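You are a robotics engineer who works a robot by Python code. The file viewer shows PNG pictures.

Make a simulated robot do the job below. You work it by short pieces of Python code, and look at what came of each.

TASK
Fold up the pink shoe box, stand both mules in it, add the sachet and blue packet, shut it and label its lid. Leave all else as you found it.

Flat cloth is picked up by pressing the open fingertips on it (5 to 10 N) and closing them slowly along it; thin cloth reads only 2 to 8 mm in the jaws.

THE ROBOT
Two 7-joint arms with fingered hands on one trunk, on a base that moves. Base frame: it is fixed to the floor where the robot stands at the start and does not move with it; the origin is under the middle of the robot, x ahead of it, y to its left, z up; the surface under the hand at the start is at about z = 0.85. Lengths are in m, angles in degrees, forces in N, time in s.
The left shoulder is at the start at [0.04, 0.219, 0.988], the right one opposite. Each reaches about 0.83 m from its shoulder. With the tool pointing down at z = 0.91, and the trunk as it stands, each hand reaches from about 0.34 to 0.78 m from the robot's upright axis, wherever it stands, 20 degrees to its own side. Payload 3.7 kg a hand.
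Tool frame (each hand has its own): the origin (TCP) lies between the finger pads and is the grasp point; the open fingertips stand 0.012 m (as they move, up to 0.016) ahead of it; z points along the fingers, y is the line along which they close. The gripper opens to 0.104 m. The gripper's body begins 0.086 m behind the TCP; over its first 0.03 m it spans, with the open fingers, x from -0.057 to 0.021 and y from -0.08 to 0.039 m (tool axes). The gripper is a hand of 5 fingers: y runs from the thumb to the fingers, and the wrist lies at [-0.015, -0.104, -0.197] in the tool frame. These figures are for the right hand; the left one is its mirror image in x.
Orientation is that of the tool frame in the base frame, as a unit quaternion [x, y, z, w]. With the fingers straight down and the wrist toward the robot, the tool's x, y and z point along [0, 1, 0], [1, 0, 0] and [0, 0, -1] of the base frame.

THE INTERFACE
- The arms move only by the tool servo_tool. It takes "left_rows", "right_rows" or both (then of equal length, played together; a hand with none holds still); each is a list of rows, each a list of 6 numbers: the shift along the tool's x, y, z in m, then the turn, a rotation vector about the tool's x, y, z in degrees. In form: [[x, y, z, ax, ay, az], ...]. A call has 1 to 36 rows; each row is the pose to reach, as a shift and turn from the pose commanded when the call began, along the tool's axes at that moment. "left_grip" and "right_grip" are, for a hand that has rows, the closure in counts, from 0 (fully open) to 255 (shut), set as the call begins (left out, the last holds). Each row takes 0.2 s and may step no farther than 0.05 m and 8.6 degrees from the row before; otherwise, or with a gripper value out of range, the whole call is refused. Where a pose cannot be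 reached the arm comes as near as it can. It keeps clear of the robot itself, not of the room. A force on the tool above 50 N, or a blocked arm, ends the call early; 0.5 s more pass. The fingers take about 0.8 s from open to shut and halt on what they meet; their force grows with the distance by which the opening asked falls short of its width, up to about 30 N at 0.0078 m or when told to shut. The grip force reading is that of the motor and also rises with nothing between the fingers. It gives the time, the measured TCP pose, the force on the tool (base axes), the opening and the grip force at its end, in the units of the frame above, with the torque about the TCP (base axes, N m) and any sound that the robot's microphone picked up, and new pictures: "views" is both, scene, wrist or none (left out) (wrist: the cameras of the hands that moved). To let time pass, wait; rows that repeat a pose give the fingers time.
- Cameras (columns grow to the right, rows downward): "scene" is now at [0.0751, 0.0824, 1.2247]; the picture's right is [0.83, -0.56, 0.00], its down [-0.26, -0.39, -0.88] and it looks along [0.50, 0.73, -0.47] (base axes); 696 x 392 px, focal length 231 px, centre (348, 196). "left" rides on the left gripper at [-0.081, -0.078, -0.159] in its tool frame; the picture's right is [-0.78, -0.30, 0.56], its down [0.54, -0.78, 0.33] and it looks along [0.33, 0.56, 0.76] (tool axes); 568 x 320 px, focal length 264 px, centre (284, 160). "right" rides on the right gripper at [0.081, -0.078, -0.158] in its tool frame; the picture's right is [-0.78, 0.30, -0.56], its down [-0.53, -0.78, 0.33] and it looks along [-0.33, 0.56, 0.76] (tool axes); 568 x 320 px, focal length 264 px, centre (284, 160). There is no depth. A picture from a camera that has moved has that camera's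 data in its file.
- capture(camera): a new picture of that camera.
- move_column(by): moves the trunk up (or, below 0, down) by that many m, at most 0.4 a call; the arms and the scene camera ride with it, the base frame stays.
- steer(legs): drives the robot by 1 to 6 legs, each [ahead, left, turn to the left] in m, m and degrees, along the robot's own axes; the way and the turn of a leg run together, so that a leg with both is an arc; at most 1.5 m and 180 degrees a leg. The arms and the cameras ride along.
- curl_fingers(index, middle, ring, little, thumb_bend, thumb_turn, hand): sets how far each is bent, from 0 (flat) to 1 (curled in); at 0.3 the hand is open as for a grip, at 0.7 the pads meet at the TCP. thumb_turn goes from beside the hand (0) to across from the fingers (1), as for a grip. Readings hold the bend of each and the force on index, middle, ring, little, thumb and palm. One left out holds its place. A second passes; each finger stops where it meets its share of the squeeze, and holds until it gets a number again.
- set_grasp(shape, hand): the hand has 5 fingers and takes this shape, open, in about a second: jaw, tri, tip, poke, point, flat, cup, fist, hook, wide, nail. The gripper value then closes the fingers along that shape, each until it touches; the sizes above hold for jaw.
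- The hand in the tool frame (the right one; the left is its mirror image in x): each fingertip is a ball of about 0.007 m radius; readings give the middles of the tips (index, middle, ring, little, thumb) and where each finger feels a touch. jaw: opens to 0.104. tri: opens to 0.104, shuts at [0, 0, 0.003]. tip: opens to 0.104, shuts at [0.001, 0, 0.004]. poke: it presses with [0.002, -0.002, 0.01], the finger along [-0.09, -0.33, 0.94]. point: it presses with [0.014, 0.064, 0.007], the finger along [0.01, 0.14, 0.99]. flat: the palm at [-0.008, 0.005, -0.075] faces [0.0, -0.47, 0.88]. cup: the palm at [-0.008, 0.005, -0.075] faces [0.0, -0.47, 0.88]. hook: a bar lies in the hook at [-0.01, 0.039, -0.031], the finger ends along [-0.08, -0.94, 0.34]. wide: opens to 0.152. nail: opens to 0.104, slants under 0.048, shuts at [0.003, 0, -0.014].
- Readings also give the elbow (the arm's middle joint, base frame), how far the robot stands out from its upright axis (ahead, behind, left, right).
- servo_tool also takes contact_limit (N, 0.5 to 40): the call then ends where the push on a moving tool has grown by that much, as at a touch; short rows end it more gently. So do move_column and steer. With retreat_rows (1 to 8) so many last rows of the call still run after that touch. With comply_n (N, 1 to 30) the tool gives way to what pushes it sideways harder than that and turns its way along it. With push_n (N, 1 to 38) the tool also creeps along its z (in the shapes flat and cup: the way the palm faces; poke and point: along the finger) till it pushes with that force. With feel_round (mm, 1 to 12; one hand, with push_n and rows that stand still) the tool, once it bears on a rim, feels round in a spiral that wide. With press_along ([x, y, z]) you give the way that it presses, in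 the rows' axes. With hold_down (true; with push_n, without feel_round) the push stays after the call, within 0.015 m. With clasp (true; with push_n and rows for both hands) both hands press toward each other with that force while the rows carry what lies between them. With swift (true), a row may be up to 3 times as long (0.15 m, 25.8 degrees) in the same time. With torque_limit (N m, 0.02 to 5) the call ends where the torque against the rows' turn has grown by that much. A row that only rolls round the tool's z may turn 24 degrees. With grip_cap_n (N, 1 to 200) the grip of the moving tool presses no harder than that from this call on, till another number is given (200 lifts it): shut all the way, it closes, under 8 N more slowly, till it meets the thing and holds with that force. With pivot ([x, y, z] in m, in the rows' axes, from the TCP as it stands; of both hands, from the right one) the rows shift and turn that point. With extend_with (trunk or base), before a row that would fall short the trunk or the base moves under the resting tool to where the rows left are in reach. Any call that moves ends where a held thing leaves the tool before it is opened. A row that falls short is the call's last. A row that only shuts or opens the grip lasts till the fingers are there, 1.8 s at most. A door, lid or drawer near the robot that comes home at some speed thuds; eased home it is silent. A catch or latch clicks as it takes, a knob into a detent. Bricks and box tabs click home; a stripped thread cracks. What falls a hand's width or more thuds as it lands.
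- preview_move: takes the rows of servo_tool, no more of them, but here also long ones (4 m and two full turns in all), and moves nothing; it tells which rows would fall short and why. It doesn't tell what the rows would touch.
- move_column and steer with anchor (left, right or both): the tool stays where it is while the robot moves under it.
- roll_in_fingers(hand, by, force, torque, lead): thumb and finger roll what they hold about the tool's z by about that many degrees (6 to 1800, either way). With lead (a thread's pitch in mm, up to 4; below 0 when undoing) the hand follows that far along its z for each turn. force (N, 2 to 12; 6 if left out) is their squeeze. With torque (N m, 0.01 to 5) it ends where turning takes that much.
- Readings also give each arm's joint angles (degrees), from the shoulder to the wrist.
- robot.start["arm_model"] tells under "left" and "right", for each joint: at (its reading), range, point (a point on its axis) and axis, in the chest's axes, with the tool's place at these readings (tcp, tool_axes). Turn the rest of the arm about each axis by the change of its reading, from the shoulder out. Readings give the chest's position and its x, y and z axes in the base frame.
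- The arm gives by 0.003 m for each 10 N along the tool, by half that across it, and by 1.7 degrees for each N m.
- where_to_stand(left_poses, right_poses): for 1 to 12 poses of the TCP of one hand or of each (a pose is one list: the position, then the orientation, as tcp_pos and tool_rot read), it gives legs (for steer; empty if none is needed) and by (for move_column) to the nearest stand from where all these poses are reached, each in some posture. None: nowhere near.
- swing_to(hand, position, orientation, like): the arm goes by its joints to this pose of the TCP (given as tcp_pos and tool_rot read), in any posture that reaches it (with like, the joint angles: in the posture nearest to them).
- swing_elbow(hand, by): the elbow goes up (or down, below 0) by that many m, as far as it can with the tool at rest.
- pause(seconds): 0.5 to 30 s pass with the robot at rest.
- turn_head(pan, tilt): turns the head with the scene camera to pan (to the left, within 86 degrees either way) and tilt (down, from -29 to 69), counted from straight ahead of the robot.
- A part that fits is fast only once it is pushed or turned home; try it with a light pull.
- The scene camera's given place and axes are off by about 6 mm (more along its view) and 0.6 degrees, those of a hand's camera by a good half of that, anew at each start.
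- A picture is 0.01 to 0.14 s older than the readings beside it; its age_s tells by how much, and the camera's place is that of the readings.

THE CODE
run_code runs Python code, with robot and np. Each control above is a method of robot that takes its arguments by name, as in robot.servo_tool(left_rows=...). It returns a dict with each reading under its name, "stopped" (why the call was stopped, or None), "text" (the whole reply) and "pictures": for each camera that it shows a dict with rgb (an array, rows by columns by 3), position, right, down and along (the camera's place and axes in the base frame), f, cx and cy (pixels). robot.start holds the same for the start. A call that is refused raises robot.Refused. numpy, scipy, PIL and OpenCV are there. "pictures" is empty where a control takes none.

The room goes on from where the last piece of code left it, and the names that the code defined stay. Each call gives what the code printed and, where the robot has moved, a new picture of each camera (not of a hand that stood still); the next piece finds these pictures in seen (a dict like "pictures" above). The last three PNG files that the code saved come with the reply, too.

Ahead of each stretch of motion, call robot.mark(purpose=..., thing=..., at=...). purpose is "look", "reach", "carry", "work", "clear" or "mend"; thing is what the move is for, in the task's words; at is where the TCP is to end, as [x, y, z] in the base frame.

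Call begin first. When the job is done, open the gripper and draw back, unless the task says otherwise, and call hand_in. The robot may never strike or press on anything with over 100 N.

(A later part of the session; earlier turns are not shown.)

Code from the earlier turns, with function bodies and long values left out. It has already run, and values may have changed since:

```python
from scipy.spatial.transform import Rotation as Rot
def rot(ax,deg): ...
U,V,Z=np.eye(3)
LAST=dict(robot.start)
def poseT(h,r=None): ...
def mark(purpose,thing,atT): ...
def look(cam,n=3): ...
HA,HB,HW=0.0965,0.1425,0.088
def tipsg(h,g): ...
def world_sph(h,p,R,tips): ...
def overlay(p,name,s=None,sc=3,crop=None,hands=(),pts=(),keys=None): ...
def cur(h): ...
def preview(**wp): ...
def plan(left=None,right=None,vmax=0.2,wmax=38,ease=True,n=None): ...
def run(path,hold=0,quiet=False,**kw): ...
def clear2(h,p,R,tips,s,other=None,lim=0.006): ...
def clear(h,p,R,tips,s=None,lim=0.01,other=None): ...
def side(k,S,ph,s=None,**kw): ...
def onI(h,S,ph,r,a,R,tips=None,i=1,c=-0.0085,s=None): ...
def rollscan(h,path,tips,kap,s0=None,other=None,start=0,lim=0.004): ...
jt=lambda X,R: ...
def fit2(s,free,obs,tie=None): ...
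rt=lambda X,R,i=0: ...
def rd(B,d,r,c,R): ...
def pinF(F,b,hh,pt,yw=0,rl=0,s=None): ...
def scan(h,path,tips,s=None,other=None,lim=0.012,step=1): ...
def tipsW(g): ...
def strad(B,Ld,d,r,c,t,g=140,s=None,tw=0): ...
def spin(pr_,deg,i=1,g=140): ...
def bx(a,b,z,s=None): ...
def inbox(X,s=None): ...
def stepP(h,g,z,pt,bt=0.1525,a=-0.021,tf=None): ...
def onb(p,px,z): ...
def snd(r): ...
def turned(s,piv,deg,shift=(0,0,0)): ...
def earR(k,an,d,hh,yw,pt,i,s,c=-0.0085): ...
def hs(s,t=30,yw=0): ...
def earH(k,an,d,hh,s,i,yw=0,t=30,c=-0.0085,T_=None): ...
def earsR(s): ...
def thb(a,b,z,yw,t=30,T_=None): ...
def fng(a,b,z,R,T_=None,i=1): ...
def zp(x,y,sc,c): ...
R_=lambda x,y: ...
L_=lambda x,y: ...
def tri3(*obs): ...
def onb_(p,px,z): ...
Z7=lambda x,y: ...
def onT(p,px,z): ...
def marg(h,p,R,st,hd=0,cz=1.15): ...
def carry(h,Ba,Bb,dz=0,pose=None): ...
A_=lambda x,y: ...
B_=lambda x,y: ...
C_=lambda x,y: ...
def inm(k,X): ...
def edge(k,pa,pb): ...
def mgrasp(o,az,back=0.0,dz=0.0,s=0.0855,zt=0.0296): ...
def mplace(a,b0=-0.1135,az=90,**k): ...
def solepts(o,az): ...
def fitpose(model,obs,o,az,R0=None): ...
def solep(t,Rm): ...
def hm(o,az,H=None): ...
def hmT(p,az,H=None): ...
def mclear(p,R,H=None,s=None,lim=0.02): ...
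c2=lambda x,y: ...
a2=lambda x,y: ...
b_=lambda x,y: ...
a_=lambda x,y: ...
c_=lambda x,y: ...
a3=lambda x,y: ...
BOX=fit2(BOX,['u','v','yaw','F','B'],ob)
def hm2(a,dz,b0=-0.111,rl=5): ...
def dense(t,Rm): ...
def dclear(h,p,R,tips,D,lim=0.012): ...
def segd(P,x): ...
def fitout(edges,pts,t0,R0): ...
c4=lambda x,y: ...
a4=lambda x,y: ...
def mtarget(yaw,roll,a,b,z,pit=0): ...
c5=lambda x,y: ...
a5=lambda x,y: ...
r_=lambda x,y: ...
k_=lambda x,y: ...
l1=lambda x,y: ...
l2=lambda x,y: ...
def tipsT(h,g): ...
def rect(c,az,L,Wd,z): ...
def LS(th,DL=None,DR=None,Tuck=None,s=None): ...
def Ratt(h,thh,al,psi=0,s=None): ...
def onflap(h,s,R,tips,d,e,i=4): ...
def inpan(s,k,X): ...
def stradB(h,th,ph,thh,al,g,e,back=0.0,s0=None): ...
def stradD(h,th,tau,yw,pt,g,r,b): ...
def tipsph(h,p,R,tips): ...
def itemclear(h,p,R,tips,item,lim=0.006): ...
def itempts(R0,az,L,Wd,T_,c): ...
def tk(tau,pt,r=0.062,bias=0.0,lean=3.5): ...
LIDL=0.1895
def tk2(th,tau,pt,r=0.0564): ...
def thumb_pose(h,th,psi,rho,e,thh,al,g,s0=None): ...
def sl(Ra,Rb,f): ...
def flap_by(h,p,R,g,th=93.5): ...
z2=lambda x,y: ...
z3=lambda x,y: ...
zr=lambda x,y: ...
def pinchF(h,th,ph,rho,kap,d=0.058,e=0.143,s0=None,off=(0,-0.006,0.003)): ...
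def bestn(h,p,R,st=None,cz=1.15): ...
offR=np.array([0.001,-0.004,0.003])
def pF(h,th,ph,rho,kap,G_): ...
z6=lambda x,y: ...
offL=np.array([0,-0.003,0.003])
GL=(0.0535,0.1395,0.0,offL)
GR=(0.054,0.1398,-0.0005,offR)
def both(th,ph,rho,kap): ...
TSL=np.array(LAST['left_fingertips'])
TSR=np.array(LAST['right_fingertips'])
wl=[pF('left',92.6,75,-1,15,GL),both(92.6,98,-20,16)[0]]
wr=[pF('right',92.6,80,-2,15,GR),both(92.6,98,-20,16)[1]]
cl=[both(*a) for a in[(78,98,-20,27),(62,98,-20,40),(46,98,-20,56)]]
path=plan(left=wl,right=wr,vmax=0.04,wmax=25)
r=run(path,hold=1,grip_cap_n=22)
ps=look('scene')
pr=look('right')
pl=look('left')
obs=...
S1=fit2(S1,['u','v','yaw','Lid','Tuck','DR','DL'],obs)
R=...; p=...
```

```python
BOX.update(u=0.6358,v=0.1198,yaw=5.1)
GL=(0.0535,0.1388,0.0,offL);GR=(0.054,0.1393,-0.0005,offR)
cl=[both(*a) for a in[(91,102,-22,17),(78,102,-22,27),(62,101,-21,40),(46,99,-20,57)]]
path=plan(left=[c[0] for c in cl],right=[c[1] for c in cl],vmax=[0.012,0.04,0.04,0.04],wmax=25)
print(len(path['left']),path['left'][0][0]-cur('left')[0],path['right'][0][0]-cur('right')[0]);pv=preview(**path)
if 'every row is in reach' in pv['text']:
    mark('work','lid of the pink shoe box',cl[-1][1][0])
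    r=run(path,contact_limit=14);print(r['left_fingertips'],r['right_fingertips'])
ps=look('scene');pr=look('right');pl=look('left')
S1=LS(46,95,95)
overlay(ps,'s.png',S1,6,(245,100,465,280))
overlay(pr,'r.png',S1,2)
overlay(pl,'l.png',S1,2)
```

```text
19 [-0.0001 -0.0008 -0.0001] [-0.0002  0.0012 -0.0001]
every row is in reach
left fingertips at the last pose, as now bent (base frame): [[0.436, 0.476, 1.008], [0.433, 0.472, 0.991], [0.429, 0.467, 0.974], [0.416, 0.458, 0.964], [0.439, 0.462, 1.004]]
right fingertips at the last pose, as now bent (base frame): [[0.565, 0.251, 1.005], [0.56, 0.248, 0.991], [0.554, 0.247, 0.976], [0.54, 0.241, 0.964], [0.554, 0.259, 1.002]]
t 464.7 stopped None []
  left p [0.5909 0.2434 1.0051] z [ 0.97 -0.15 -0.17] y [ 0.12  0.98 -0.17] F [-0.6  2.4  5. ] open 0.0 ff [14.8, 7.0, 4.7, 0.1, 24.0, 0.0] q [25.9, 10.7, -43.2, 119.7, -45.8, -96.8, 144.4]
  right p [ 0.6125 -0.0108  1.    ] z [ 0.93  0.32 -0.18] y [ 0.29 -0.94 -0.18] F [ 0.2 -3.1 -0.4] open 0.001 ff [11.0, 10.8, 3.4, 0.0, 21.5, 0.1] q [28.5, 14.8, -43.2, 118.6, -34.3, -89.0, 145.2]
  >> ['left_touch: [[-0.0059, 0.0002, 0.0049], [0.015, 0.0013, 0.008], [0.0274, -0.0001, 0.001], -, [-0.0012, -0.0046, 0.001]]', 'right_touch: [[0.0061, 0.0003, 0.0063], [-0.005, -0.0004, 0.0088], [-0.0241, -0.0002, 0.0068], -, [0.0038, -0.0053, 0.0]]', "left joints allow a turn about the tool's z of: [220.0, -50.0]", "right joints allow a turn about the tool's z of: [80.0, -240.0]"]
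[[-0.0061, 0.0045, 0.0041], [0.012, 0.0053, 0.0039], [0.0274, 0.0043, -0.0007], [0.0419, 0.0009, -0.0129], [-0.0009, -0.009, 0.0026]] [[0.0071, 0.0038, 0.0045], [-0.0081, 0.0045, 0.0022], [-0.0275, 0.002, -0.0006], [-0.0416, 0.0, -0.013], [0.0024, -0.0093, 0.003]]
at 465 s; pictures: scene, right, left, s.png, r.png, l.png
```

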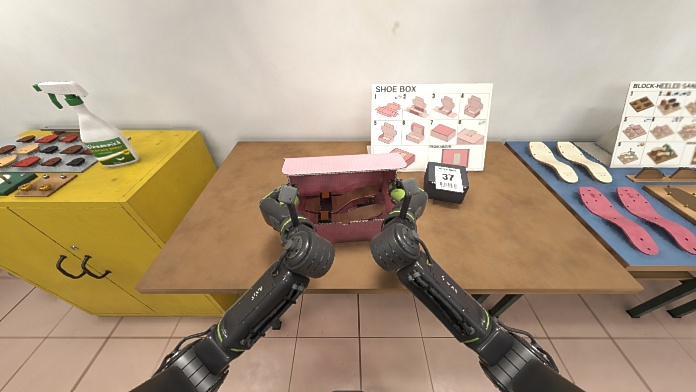

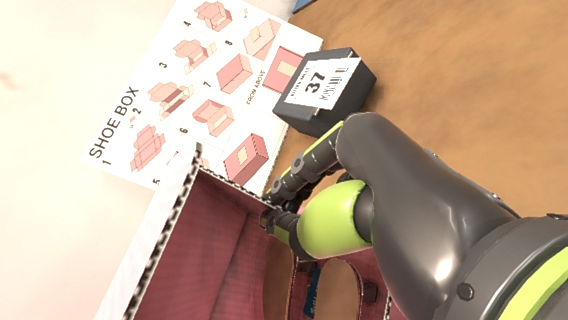

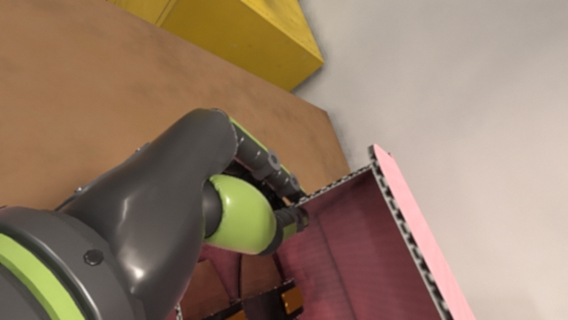

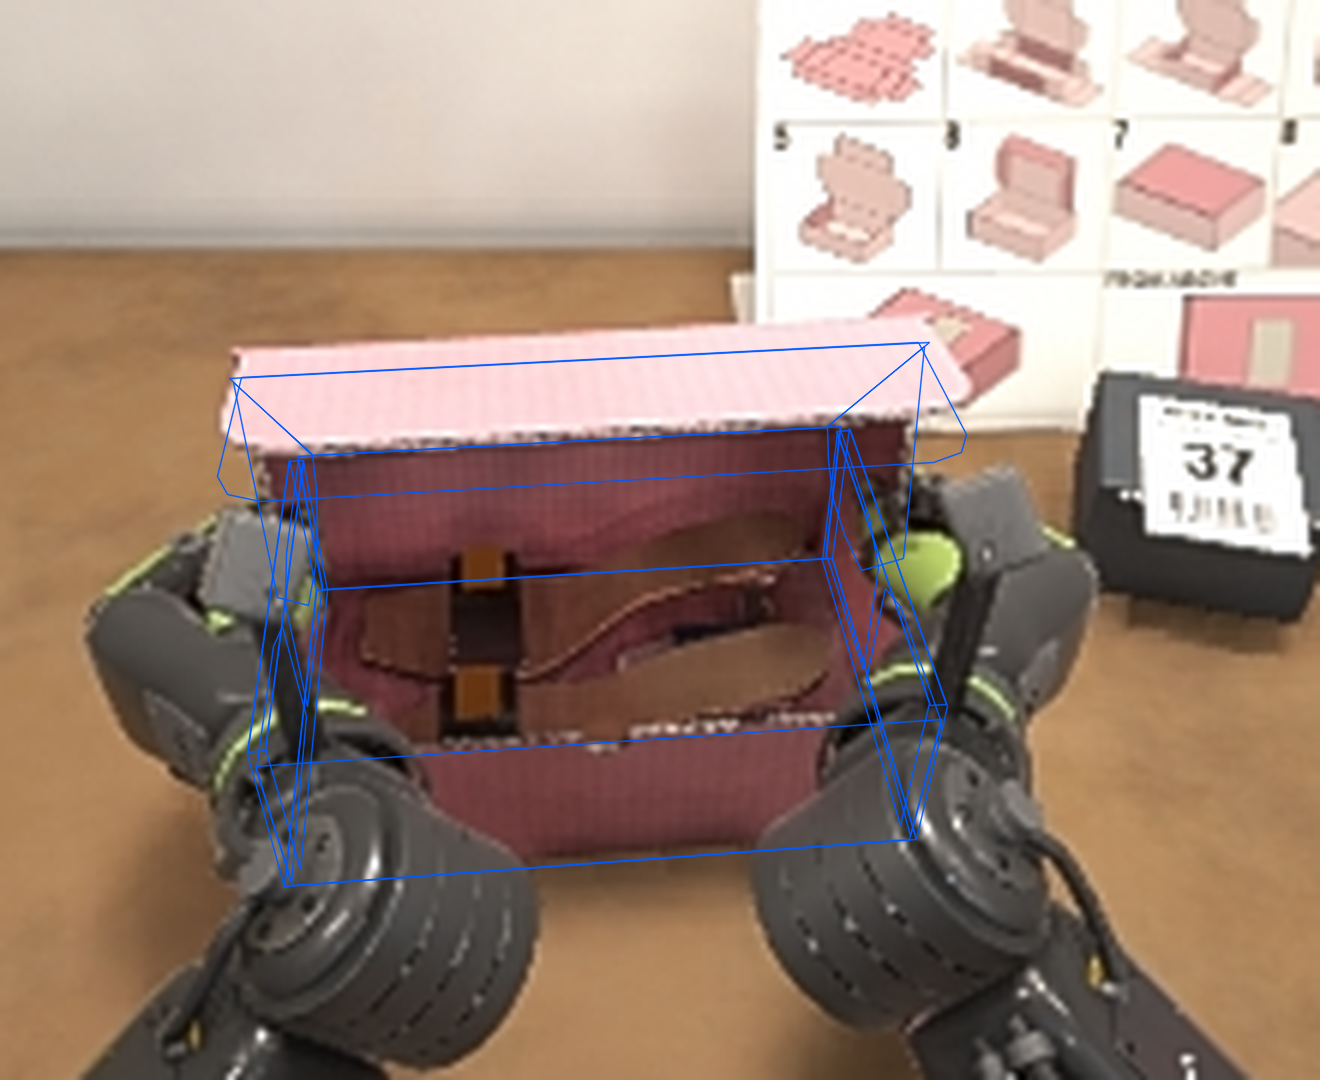

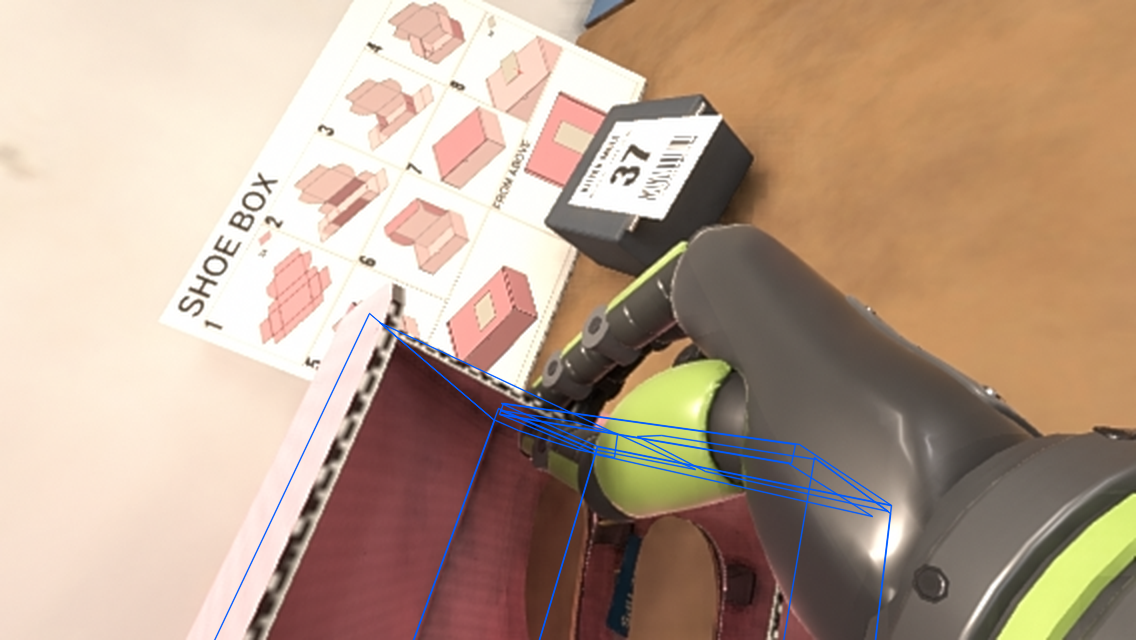

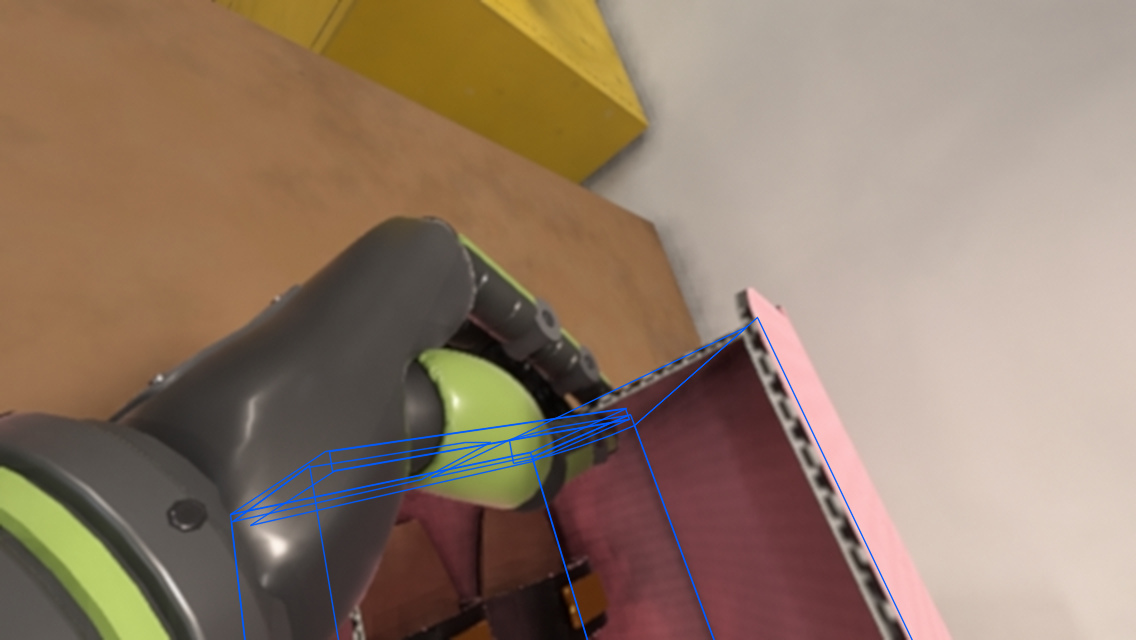

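```python
z6=lambda x,y:zp(x,y,6,(245,100))
obs=[(ps,z6(234,351),'Lid',(LIDL,0.1315,-0.001)),(ps,z6(926,316),'Lid',(LIDL,-0.1315,-0.001)),(ps,z6(300,448),'Tuck',(0.081,-0.1,0.081,0.1)),(ps,z6(880,412),'Tuck',(0.081,-0.1,0.081,0.1)),(ps,z6(968,385),'Tuck',(0.068,-0.127)),
 (ps,z6(480,741),'F',(HW,-0.1,HW,0.1)),(ps,z6(800,717),'F',(HW,-0.1,HW,0.1)),(ps,z6(640,850),'F',(0,-0.1,0,0.1)),(ps,z6(606,742),'F',(HW-0.005,0)),
 (pr,z2(260,630),'Tuck',(0.081,-0.1,0.081,0.1)),(pr,z2(372,362),'Tuck',(0.081,-0.1,0.081,0.1)),(pr,z2(778,610),'F',(HW,-0.1,HW,0.1)),
 (pl,z2(890,630),'Tuck',(0.081,-0.1,0.081,0.1)),(pl,z2(765,370),'Tuck',(0.081,-0.1,0.081,0.1)),(pl,z2(357,625),'F',(HW,-0.1,HW,0.1))]
S1=fit2(LS(50,95,95),['u','v','yaw','Lid','Tuck'],obs);print(180-S1['B']-S1['Lid'])
for h in('left','right'):
    p,R=poseT(h);T_=np.array(LAST[h+'_fingertips']);print(h,[inpan(S1,'Lid',p+R@t).round(4) for t in T_],cur(h)[0]-p)
overlay(ps,'s.png',S1,6,(245,100,465,280))
overlay(pr,'r.png',S1,2)
overlay(pl,'l.png',S1,2)
```

```text
{'u': 0.6409, 'v': 0.118, 'yaw': 3.694, 'Lid': 44.6351, 'Tuck': 40.2031} res [ 0.2 -1.4  0.7  0.2 -0.1  2.  -0.2  2.8 -0.3  1.   0.2 -0.7 -0.2 -4.5  1.2  0.5  2.8  0.3 -0.9]
48.28322386919315
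left [array([0.1427, 0.1326, 0.0561]), array([0.1319, 0.1311, 0.0706]), array([0.1266, 0.1291, 0.0856]), array([0.1282, 0.1265, 0.1046]), array([0.1441, 0.1191, 0.0615])] [-0.0019 -0.0005 -0.0016]
right [array([ 0.1356, -0.1301,  0.0545]), array([ 0.1284, -0.1294,  0.0681]), array([ 0.1201, -0.1252,  0.0855]), array([ 0.1221, -0.1247,  0.1043]), array([ 0.1378, -0.1174,  0.0598])] [-0.0016 -0.0002  0.0023]
at 465 s; pictures: s.png, r.png, l.png
```

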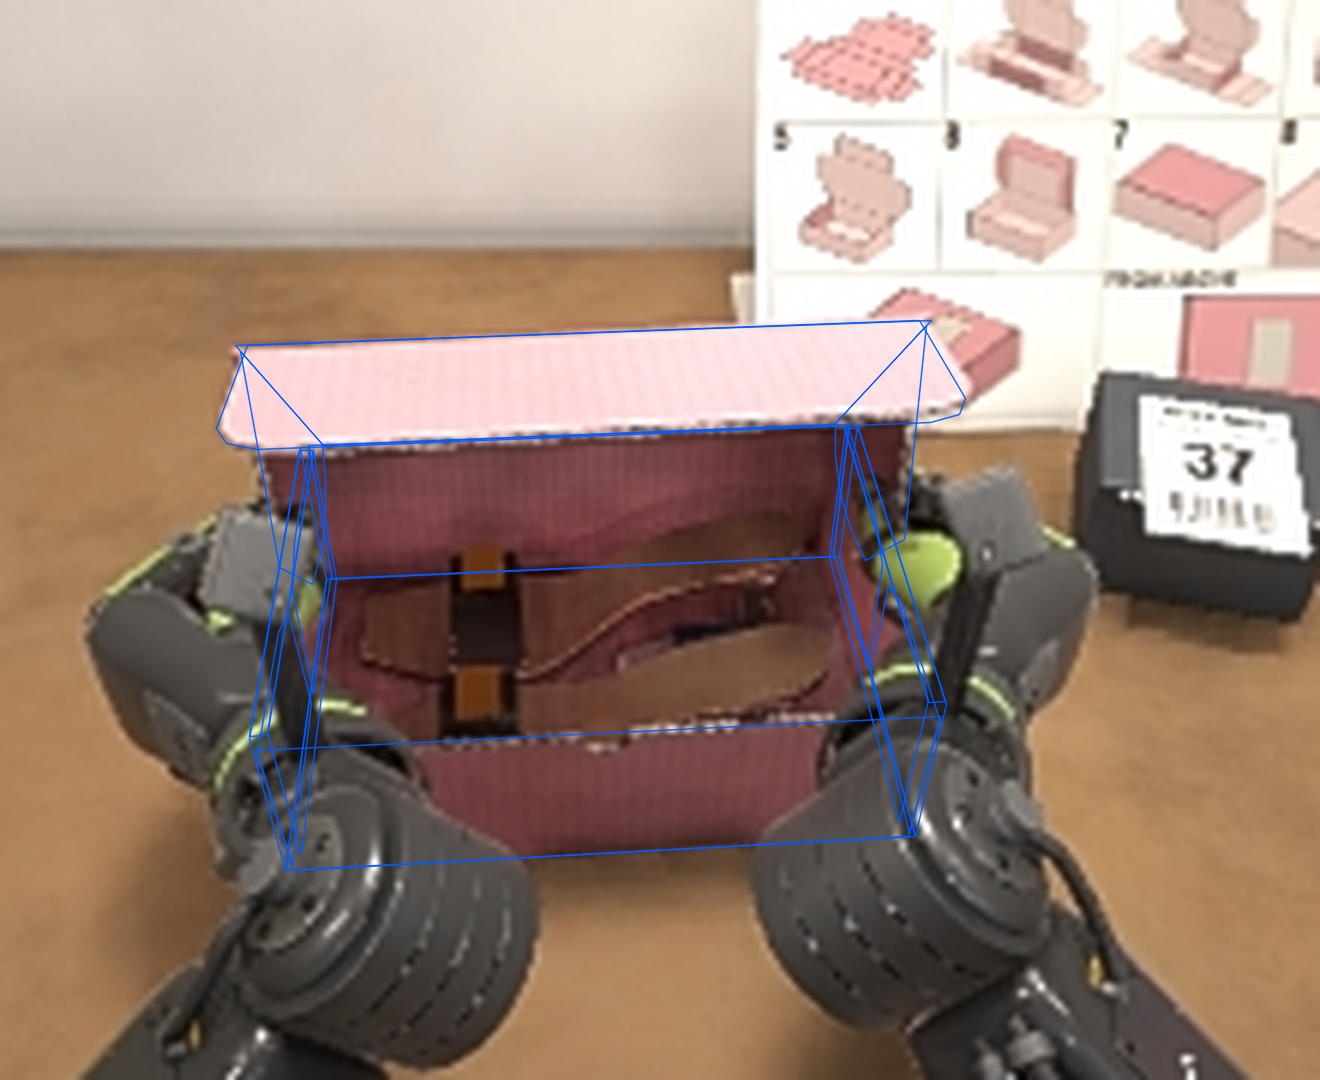

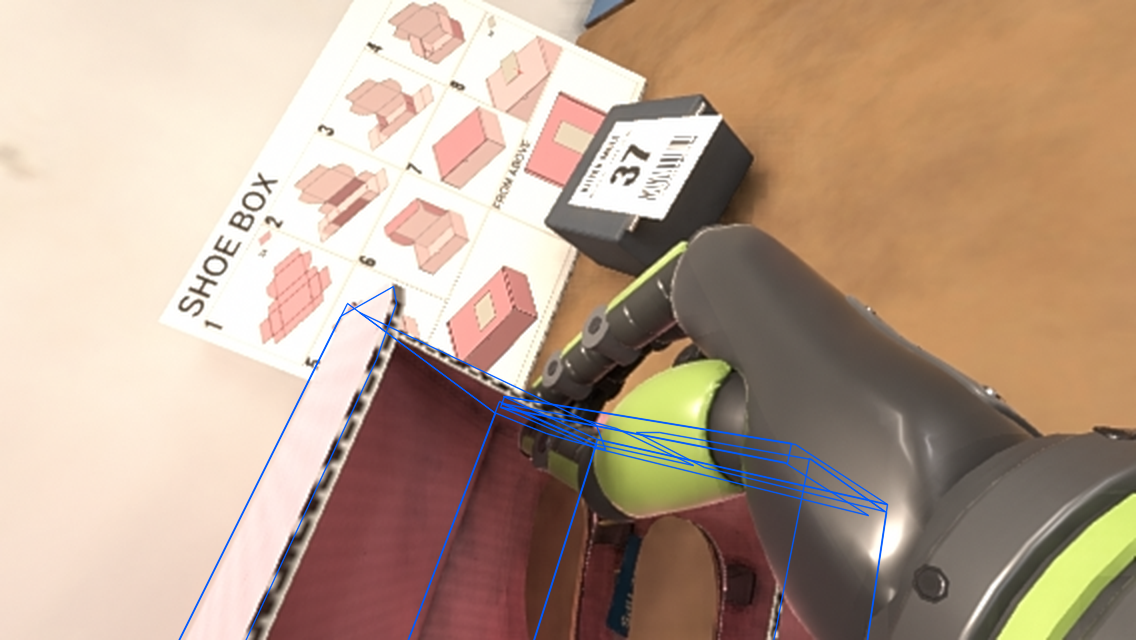

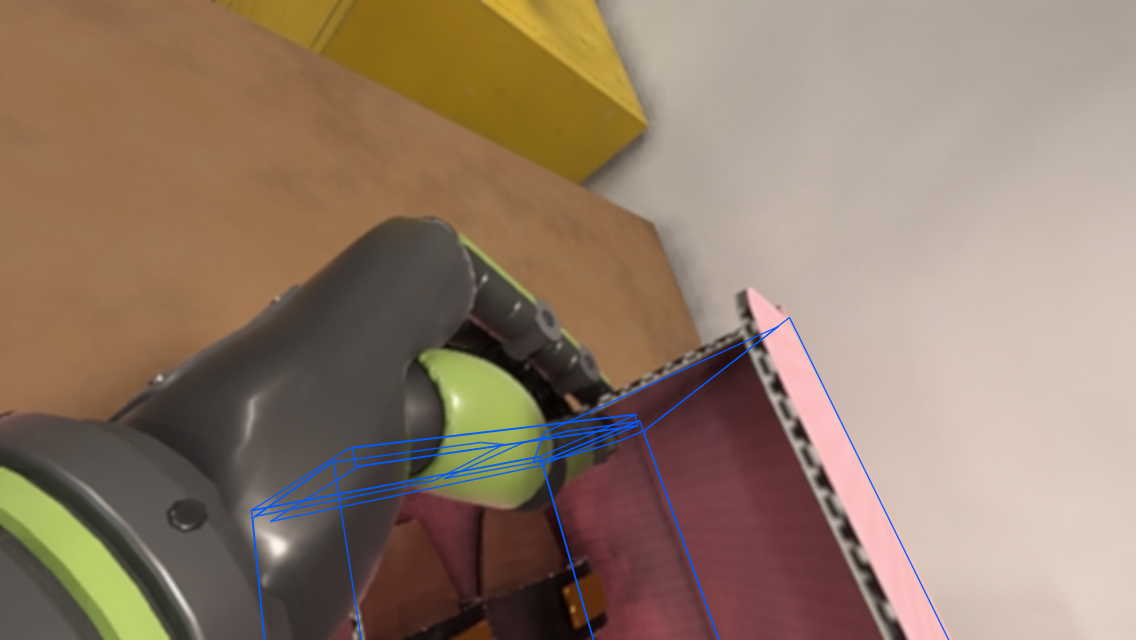

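```python
BOX.update(u=0.6392,v=0.1185,yaw=4.3,Lid=180-BOX['B']-48.8,Tuck=41,DL=96,DR=92)
pL,RL=cur('left');TSL=np.array(LAST['left_fingertips']);Bb=rot(Z,BOX['yaw'])@V
Xpin=pL+RL@offL
def left_pitch(dk):
    R=rot(Bb,-dk)@RL;return Xpin-R@offL,R
for dk in(0,8,12,16):
    p,R=left_pitch(dk)
    print('dk',dk,R[:,2].round(2),bestn('left',p,R),{k:v for k,v in clear('left',p,R,TSL,BOX,0.02).items() if not k.endswith('DL')})
    for tau in(70,80,90,100):
        print('   ',tau,{k:v for k,v in clear('left',p,R,TSL,LS(48.8,Tuck=tau),0.025).items() if k.endswith('Tuck')})
def sD(th,tau,yw,pt,g,r,b):
    p,R,tp=stradD('right',th,tau,yw,pt,g,r,b);return p,R
oth=world_sph('left',*left_pitch(10),TSL)[0]
for yw in(15,30):
  for a in[(48.8,41,-5),(48.8,65,0),(48.8,86,6),(45,106,12),(33,105,20),(24,104,26),(19,102,30)]:
    g=80;p,R,tp=stradD('right',a[0],a[1],yw,a[2],g,0.06,-0.03);s=LS(a[0],90,90,a[1])
    print(yw,a,p.round(3),bestn('right',p,R),tp[0],tp[2],{k:v for k,v in clear2('right',p,R,tipsg('right',g),s,oth if a[1]<90 else None,0.008).items()})
```

```text
dk 0 [ 0.97 -0.17 -0.18] 20 {'lit>FL': 18, 'lit_tip>FL': 18, 'lit>SL': 13, 'lit_tip>SL': 15, 'lit>TL': 13, 'lit_tip>TL': 14, 'lit>IL': 15, 'lit_tip>IL': 14}
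    70 {'thumb>Tuck': 17}
    80 {'thumb>Tuck': 8}
    90 {'thumb>Tuck': 1}
    100 {'thumb>Tuck': -5, 'thumb_tip>Tuck': 16}
dk 8 [ 0.98 -0.17 -0.04] 22 {'lit>F': 16, 'lit>FL': 13, 'lit_tip>FL': 14, 'lit>SL': 9, 'lit_tip>SL': 11, 'lit>TL': 9, 'lit_tip>TL': 10, 'lit>IL': 10, 'lit_tip>IL': 10}
    70 {}
    80 {'thumb>Tuck': 17}
    90 {'thumb>Tuck': 8}
    100 {'thumb>Tuck': 0, 'thumb_tip>Tuck': 17}
dk 12 [ 0.98 -0.17  0.02] 18 {'lit>F': 13, 'palm>F': 16, 'lit>FL': 11, 'lit_tip>FL': 13, 'palm>FL': 17, 'lit>SL': 6, 'lit_tip>SL': 10, 'palm>SL': 16, 'lit>TL': 6, 'lit_tip>TL': 8, 'palm>TL': 17, 'lit>IL': 8, 'lit_tip>IL': 8}
    70 {}
    80 {'thumb>Tuck': 21}
    90 {'thumb>Tuck': 11}
    100 {'thumb>Tuck': 2, 'thumb_tip>Tuck': 17}
dk 16 [ 0.98 -0.17  0.09] 13 {'lit>F': 11, 'palm>F': 11, 'lit>FL': 9, 'lit_tip>FL': 12, 'palm>FL': 12, 'lit>SL': 4, 'lit_tip>SL': 9, 'palm>SL': 12, 'lit>TL': 4, 'lit_tip>TL': 7, 'palm>TL': 13, 'lit>IL': 7, 'lit_tip>IL': 7, 'palm>IL': 18}
    70 {}
    80 {}
    90 {'thumb>Tuck': 15}
    100 {'thumb>Tuck': 5, 'thumb_tip>Tuck': 18}
15 (48.8, 41, -5) [0.601 0.097 1.098] 28 [ 0.18  -0.002 -0.023] [ 0.176 -0.034 -0.032] {'thumb_tip>Tuck': 0}
15 (48.8, 65, 0) [0.599 0.097 1.077] 33 [ 0.168 -0.002 -0.01 ] [ 0.164 -0.034 -0.02 ] {'idx_tip>Lid': 2, 'mid_tip>Lid': 5, 'thumb_tip>Tuck': 1}
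15 (48.8, 86, 6) [0.606 0.097 1.06 ] 41 [ 0.155 -0.002 -0.007] [ 0.151 -0.034 -0.017] {'idx_tip>Lid': -1, 'mid_tip>Lid': 2, 'thumb_tip>Tuck': 1}
15 (45, 106, 12) [0.612 0.097 1.037] 42 [ 0.136 -0.002 -0.009] [ 0.132 -0.035 -0.018] {'idx_tip>Lid': 1, 'mid_tip>Lid': 3, 'thumb_tip>Tuck': 1}
15 (33, 105, 20) [0.595 0.096 1.006] 31 [ 0.133 -0.003 -0.006] [ 0.128 -0.036 -0.013] {'idx_tip>Lid': -2, 'mid_tip>Lid': 0, 'ring_tip>Lid': 5, 'thumb_tip>Tuck': 0}
15 (24, 104, 26) [0.587 0.094 0.981] 27 [ 0.131 -0.004 -0.004] [ 0.125 -0.037 -0.01 ] {'idx_tip>Lid': -4, 'mid_tip>Lid': -3, 'ring_tip>Lid': 2, 'thumb_tip>Tuck': 1}
15 (19, 102, 30) [0.582 0.094 0.967] 24 [ 0.132 -0.005 -0.003] [ 0.125 -0.037 -0.009] {'thumb_tip>F': 0, 'idx_tip>Lid': -5, 'mid_tip>Lid': -4, 'ring_tip>Lid': 1, 'thumb_tip>Tuck': 0}
30 (48.8, 41, -5) [0.596 0.107 1.098] 30 [ 0.187  0.018 -0.015] [ 0.177 -0.01  -0.031] {'idx_tip>Lid': 7, 'idx_tip>Tuck': 7, 'thumb_tip>Tuck': 0}
30 (48.8, 65, 0) [0.594 0.107 1.077] 40 [ 0.175  0.018 -0.003] [ 0.165 -0.01  -0.018] {'idx_tip>Lid': -5, 'mid_tip>Lid': 1, 'idx_tip>Tuck': 6, 'thumb_tip>Tuck': 1}
30 (48.8, 86, 6) [0.601 0.107 1.06 ] 49 [0.161 0.018 0.   ] [ 0.152 -0.011 -0.015] {'idx>Lid': 8, 'idx_tip>Lid': -8, 'mid_tip>Lid': -2, 'ring_tip>Lid': 7, 'thumb_tip>Tuck': 1}
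30 (45, 106, 12) [0.607 0.107 1.037] 44 [ 0.143  0.018 -0.002] [ 0.134 -0.011 -0.016] {'idx_tip>Lid': -6, 'mid_tip>Lid': -1, 'thumb_tip>Tuck': 1}
30 (33, 105, 20) [0.59  0.105 1.006] 33 [ 0.141  0.016 -0.001] [ 0.129 -0.013 -0.013] {'idx_tip>Lid': -7, 'mid_tip>Lid': -3, 'ring_tip>Lid': 5, 'thumb_tip>Tuck': 0}
30 (24, 104, 26) [0.582 0.103 0.981] 28 [0.139 0.014 0.   ] [ 0.126 -0.015 -0.01 ] {'idx_tip>Lid': -8, 'mid_tip>Lid': -5, 'ring_tip>Lid': 2, 'thumb_tip>Tuck': 1}
30 (19, 102, 30) [0.578 0.102 0.967] 26 [0.14  0.013 0.   ] [ 0.126 -0.017 -0.008] {'thumb_tip>F': 0, 'idx_tip>Lid': -8, 'mid_tip>Lid': -6, 'ring_tip>Lid': 0, 'thumb_tip>Tuck': 0}
at 465 s; pictures: none, as the robot has not moved
```

```python
GD=80;bD=-0.025;rD=0.062
pre=sD(48.8,41,15,6,GD,rD,bD);pre=(pre[0]+np.array([0,0,0.016]),pre[1])
pR,RR=cur('right')
print(np.degrees(Rot.from_matrix(pre[1]@RR.T).as_rotvec()))
wr=[(pR+np.array([-0.002,-0.001,0.001]),RR),(pR+np.array([-0.05,-0.025,0.016]),sl(RR,pre[1],0.06)),(np.array([0.525,-0.075,1.07]),sl(RR,pre[1],0.32)),(np.array([0.545,-0.045,1.15]),sl(RR,pre[1],0.66)),(pre[0]+np.array([-0.012,-0.03,0.022]),sl(RR,pre[1],0.94)),pre]
wl=[left_pitch(k) for k in(0,0,1,4,7,7)]
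path=plan(left=wl,right=wr,vmax=[0.008,0.1,0.15,0.15,0.15,0.1],wmax=42)
oth=world_sph('left',*left_pitch(4),TSL)[0]
scan('right',path,tipsg('right',GD),BOX,other=oth,lim=0.02)
pv=preview(**path)
```

```text
[-85.6013  25.2361  76.9906]
0 [ 0.611 -0.011  1.002] {} (array([ 28.,  15., -43., 119., -34., -88., 144.]), 24)
1 [ 0.609 -0.012  1.003] {} (array([ 28.,  15., -43., 120., -34., -88., 144.]), 24)
2 [ 0.597 -0.017  1.006] {} (array([ 27.,  17., -42., 123., -32., -88., 141.]), 20)
3 [ 0.575 -0.027  1.012] {} (array([ 25.,  20., -41., 129., -31., -90., 138.]), 14)
4 [ 0.559 -0.038  1.02 ] {} (array([ 23.,  23., -39., 135., -28., -91., 133.]), 9)
5 [ 0.545 -0.051  1.031] {} (array([ 23.,  27., -35., 140., -19., -90., 125.]), 4)
6 [ 0.533 -0.064  1.046] {} (array([ 23.,  32., -29., 144.,  -8., -91., 116.]), 0)
7 [ 0.526 -0.074  1.062] {} None
8 [ 0.525 -0.075  1.079] {} None
9 [ 0.528 -0.071  1.099] {} (array([ 45.,  49., -28., 143.,  28., -91., 104.]), 1)
10 [ 0.532 -0.066  1.121] {} (array([ 59.,  53., -35., 139.,  39., -88., 100.]), 5)
11 [ 0.537 -0.058  1.139] {} (array([ 73.,  56., -46., 134.,  48., -85.,  96.]), 10)
12 [ 0.543 -0.048  1.149] {} (array([ 79.,  53., -48., 129.,  54., -85.,  86.]), 15)
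13 [ 0.55  -0.033  1.15 ] {} (array([ 82.,  49., -50., 124.,  57., -87.,  78.]), 20)
14 [ 0.56  -0.005  1.149] {} (array([ 90.,  44., -59., 118.,  60., -85.,  74.]), 25)
15 [0.572 0.03  1.148] {} (array([ 96.,  38., -66., 111.,  63., -84.,  69.]), 31)
16 [0.582 0.061 1.146] {} (array([101.,  31., -71., 104.,  66., -82.,  62.]), 32)
17 [0.59  0.081 1.142] {} (array([100.,  26., -70.,  98.,  66., -85.,  56.]), 30)
18 [0.596 0.096 1.129] {} (array([ 98.,  22., -70.,  95.,  64., -85.,  52.]), 29)
19 [0.598 0.102 1.123] {'thumb_tip>Tuck': 16} (array([ 97.,  20., -70.,  93.,  64., -86.,  50.]), 29)
right hand would fall short: row 8, 9, 10 (row 8: joint 4 at its end (1 is at the shoulder); short by 0.018 m and 7.0 degrees; another posture of the arm reaches the last pose; with extend_with the robot looks for a place from which the rows are in reach)
left fingertips at the last pose, as now bent (base frame): [[0.436, 0.475, 1.007], [0.435, 0.473, 0.989], [0.431, 0.469, 0.975], [0.419, 0.46, 0.961], [0.438, 0.462, 1.004]]
right fingertips at the last pose, as now bent (base frame): [[0.5, 0.354, 1.119], [0.509, 0.344, 1.121], [0.521, 0.328, 1.124], [0.529, 0.315, 1.136], [0.492, 0.342, 1.119]]
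at 465 s; pictures: scene
```

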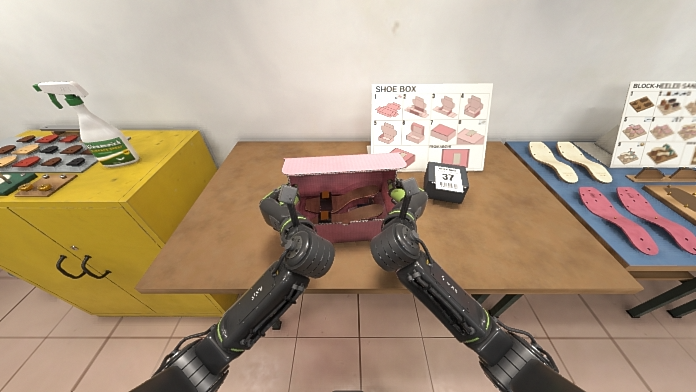

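```python
Ry=rot(Z,22)@RR
wr=[(pR+np.array([-0.002,-0.001,0.001]),RR),(pR+np.array([-0.03,-0.022,0.008]),rot(Z,9)@RR),(np.array([0.580,-0.08,1.03]),sl(Ry,pre[1],0.12)),(np.array([0.595,-0.075,1.105]),sl(Ry,pre[1],0.45)),(np.array([0.60,0.0,1.15]),sl(Ry,pre[1],0.8)),pre]
path=plan(left=wl,right=wr,vmax=[0.008,0.08,0.13,0.15,0.15,0.12],wmax=42)
scan('right',path,tipsg('right',GD),BOX,other=oth,lim=0.025)
pv=preview(**path)
```

```text
0 [ 0.611 -0.011  1.002] {'lit_tip>SR': 20, 'lit_tip>TR': 20} (array([ 28.,  15., -43., 119., -34., -88., 144.]), 24)
1 [ 0.609 -0.012  1.003] {'lit_tip>SR': 21, 'lit_tip>TR': 21} (array([ 28.,  15., -43., 120., -34., -88., 144.]), 24)
2 [ 0.598 -0.017  1.005] {} (array([ 26.,  19., -41., 124., -30., -86., 143.]), 19)
3 [ 0.583 -0.029  1.009] {} (array([ 23.,  23., -38., 129., -25., -83., 141.]), 14)
4 [ 0.581 -0.044  1.013] {} (array([ 21.,  29., -33., 132., -15., -77., 136.]), 12)
5 [ 0.58  -0.066  1.02 ] {} (array([ 22.,  40., -29., 133.,  -1., -69., 134.]), 11)
6 [ 0.58  -0.08   1.029] {} (array([ 24.,  50., -27., 132.,  12., -61., 130.]), 12)
7 [ 0.581 -0.08   1.041] {} (array([ 32.,  56., -32., 131.,  20., -59., 125.]), 13)
8 [ 0.585 -0.079  1.06 ] {} (array([ 39.,  57., -32., 129.,  30., -60., 114.]), 15)
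9 [ 0.59  -0.078  1.081] {} (array([ 47.,  57., -34., 126.,  40., -63., 103.]), 17)
10 [ 0.594 -0.076  1.099] {} (array([ 56.,  56., -37., 123.,  48., -65.,  93.]), 21)
11 [ 0.596 -0.072  1.113] {} (array([ 63.,  55., -40., 119.,  54., -69.,  83.]), 24)
12 [ 0.598 -0.059  1.127] {} (array([ 70.,  52., -43., 116.,  57., -73.,  75.]), 28)
13 [ 0.599 -0.04   1.139] {} (array([ 76.,  46., -46., 112.,  59., -79.,  69.]), 32)
14 [ 0.6   -0.019  1.147] {} (array([ 80.,  41., -47., 108.,  60., -84.,  62.]), 31)
15 [0.6   0.002 1.15 ] {} (array([ 87.,  38., -55., 104.,  63., -84.,  58.]), 30)
16 [0.6   0.022 1.149] {} (array([ 92.,  35., -61., 102.,  65., -83.,  57.]), 31)
17 [0.6   0.043 1.145] {} (array([ 96.,  32., -67., 100.,  66., -82.,  56.]), 32)
18 [0.599 0.066 1.139] {} (array([100.,  28., -72.,  97.,  68., -81.,  55.]), 33)
19 [0.598 0.09  1.129] {'thumb_tip>Tuck': 22} (array([102.,  24., -76.,  95.,  69., -80.,  54.]), 34)
20 [0.598 0.102 1.123] {'thumb_tip>Tuck': 16} (array([101.,  22., -76.,  93.,  67., -82.,  52.]), 33)
every row is in reach
left fingertips at the last pose, as now bent (base frame): [[0.436, 0.475, 1.007], [0.435, 0.473, 0.989], [0.431, 0.469, 0.975], [0.419, 0.46, 0.961], [0.438, 0.462, 1.004]]
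right fingertips at the last pose, as now bent (base frame): [[0.5, 0.354, 1.119], [0.509, 0.344, 1.121], [0.521, 0.328, 1.124], [0.529, 0.315, 1.136], [0.492, 0.342, 1.119]]
at 465 s; pictures: scene
```

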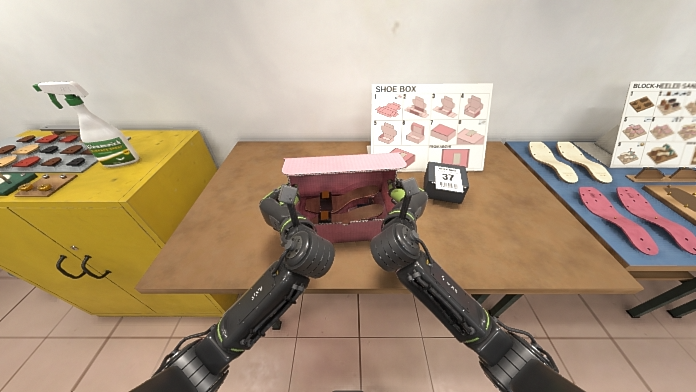

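```python
wl=[(left_pitch(k)[0]+Bb*o_,left_pitch(k)[1]) for k,o_ in((0,0.001),(0,0.003),(1,0.003),(4,0.003),(7,0.003),(7,0.003))]
path=plan(left=wl,right=wr,vmax=[0.008,0.08,0.13,0.15,0.15,0.12],wmax=42)
pv=preview(**path)
if 'every row is in reach' in pv['text']:
    mark('reach','tuck flap of the pink shoe box lid',pre[0])
    r=run(path,right_grip=GD,grip_cap_n=24)
ps=look('scene');pr=look('right');pl=look('left')
S1=LS(48.8,92,89)
overlay(ps,'s.png',S1,6,(245,100,465,280))
overlay(pr,'r.png',S1,2)
overlay(pl,'l.png',S1,2)
```

```text
every row is in reach
left fingertips at the last pose, as now bent (base frame): [[0.434, 0.478, 1.007], [0.434, 0.476, 0.989], [0.43, 0.471, 0.975], [0.418, 0.463, 0.961], [0.437, 0.464, 1.004]]
right fingertips at the last pose, as now bent (base frame): [[0.5, 0.354, 1.119], [0.509, 0.344, 1.121], [0.521, 0.328, 1.124], [0.529, 0.315, 1.136], [0.492, 0.342, 1.119]]
t 471.0 stopped None []
  left p [0.5896 0.2443 1.0012] z [ 0.98 -0.16 -0.07] y [ 0.15  0.98 -0.15] F [ 0.1  0.5 -0.4] open 0.0 ff [10.1, 9.8, 4.8, 0.1, 24.0, 0.0] q [23.3, 12.9, -44.6, 119.0, -50.2, -91.1, 150.5]
  right p [0.5993 0.103  1.1228] z [ 0.1   0.04 -0.99] y [0.94 0.32 0.1 ] F [-0.3 -0.3 -0.9] open 0.0731 ff [0.1, 0.0, 0.1, 0.1, 0.0, 0.1] q [91.5, 18.4, -61.8, 93.6, 58.4, -91.4, 48.0]
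  >> ['left_touch: [[-0.0062, -0.001, 0.005], [0.0133, 0.0003, 0.0073], [0.0283, 0.0015, -0.0002], -, [-0.0009, -0.005, 0.0018]]', "left joints allow a turn about the tool's z of: [180.0, -70.0]", "right joints allow a turn about the tool's z of: [110.0, -110.0]"]
at 471 s; pictures: scene, right, left, s.png, r.png, l.png
```

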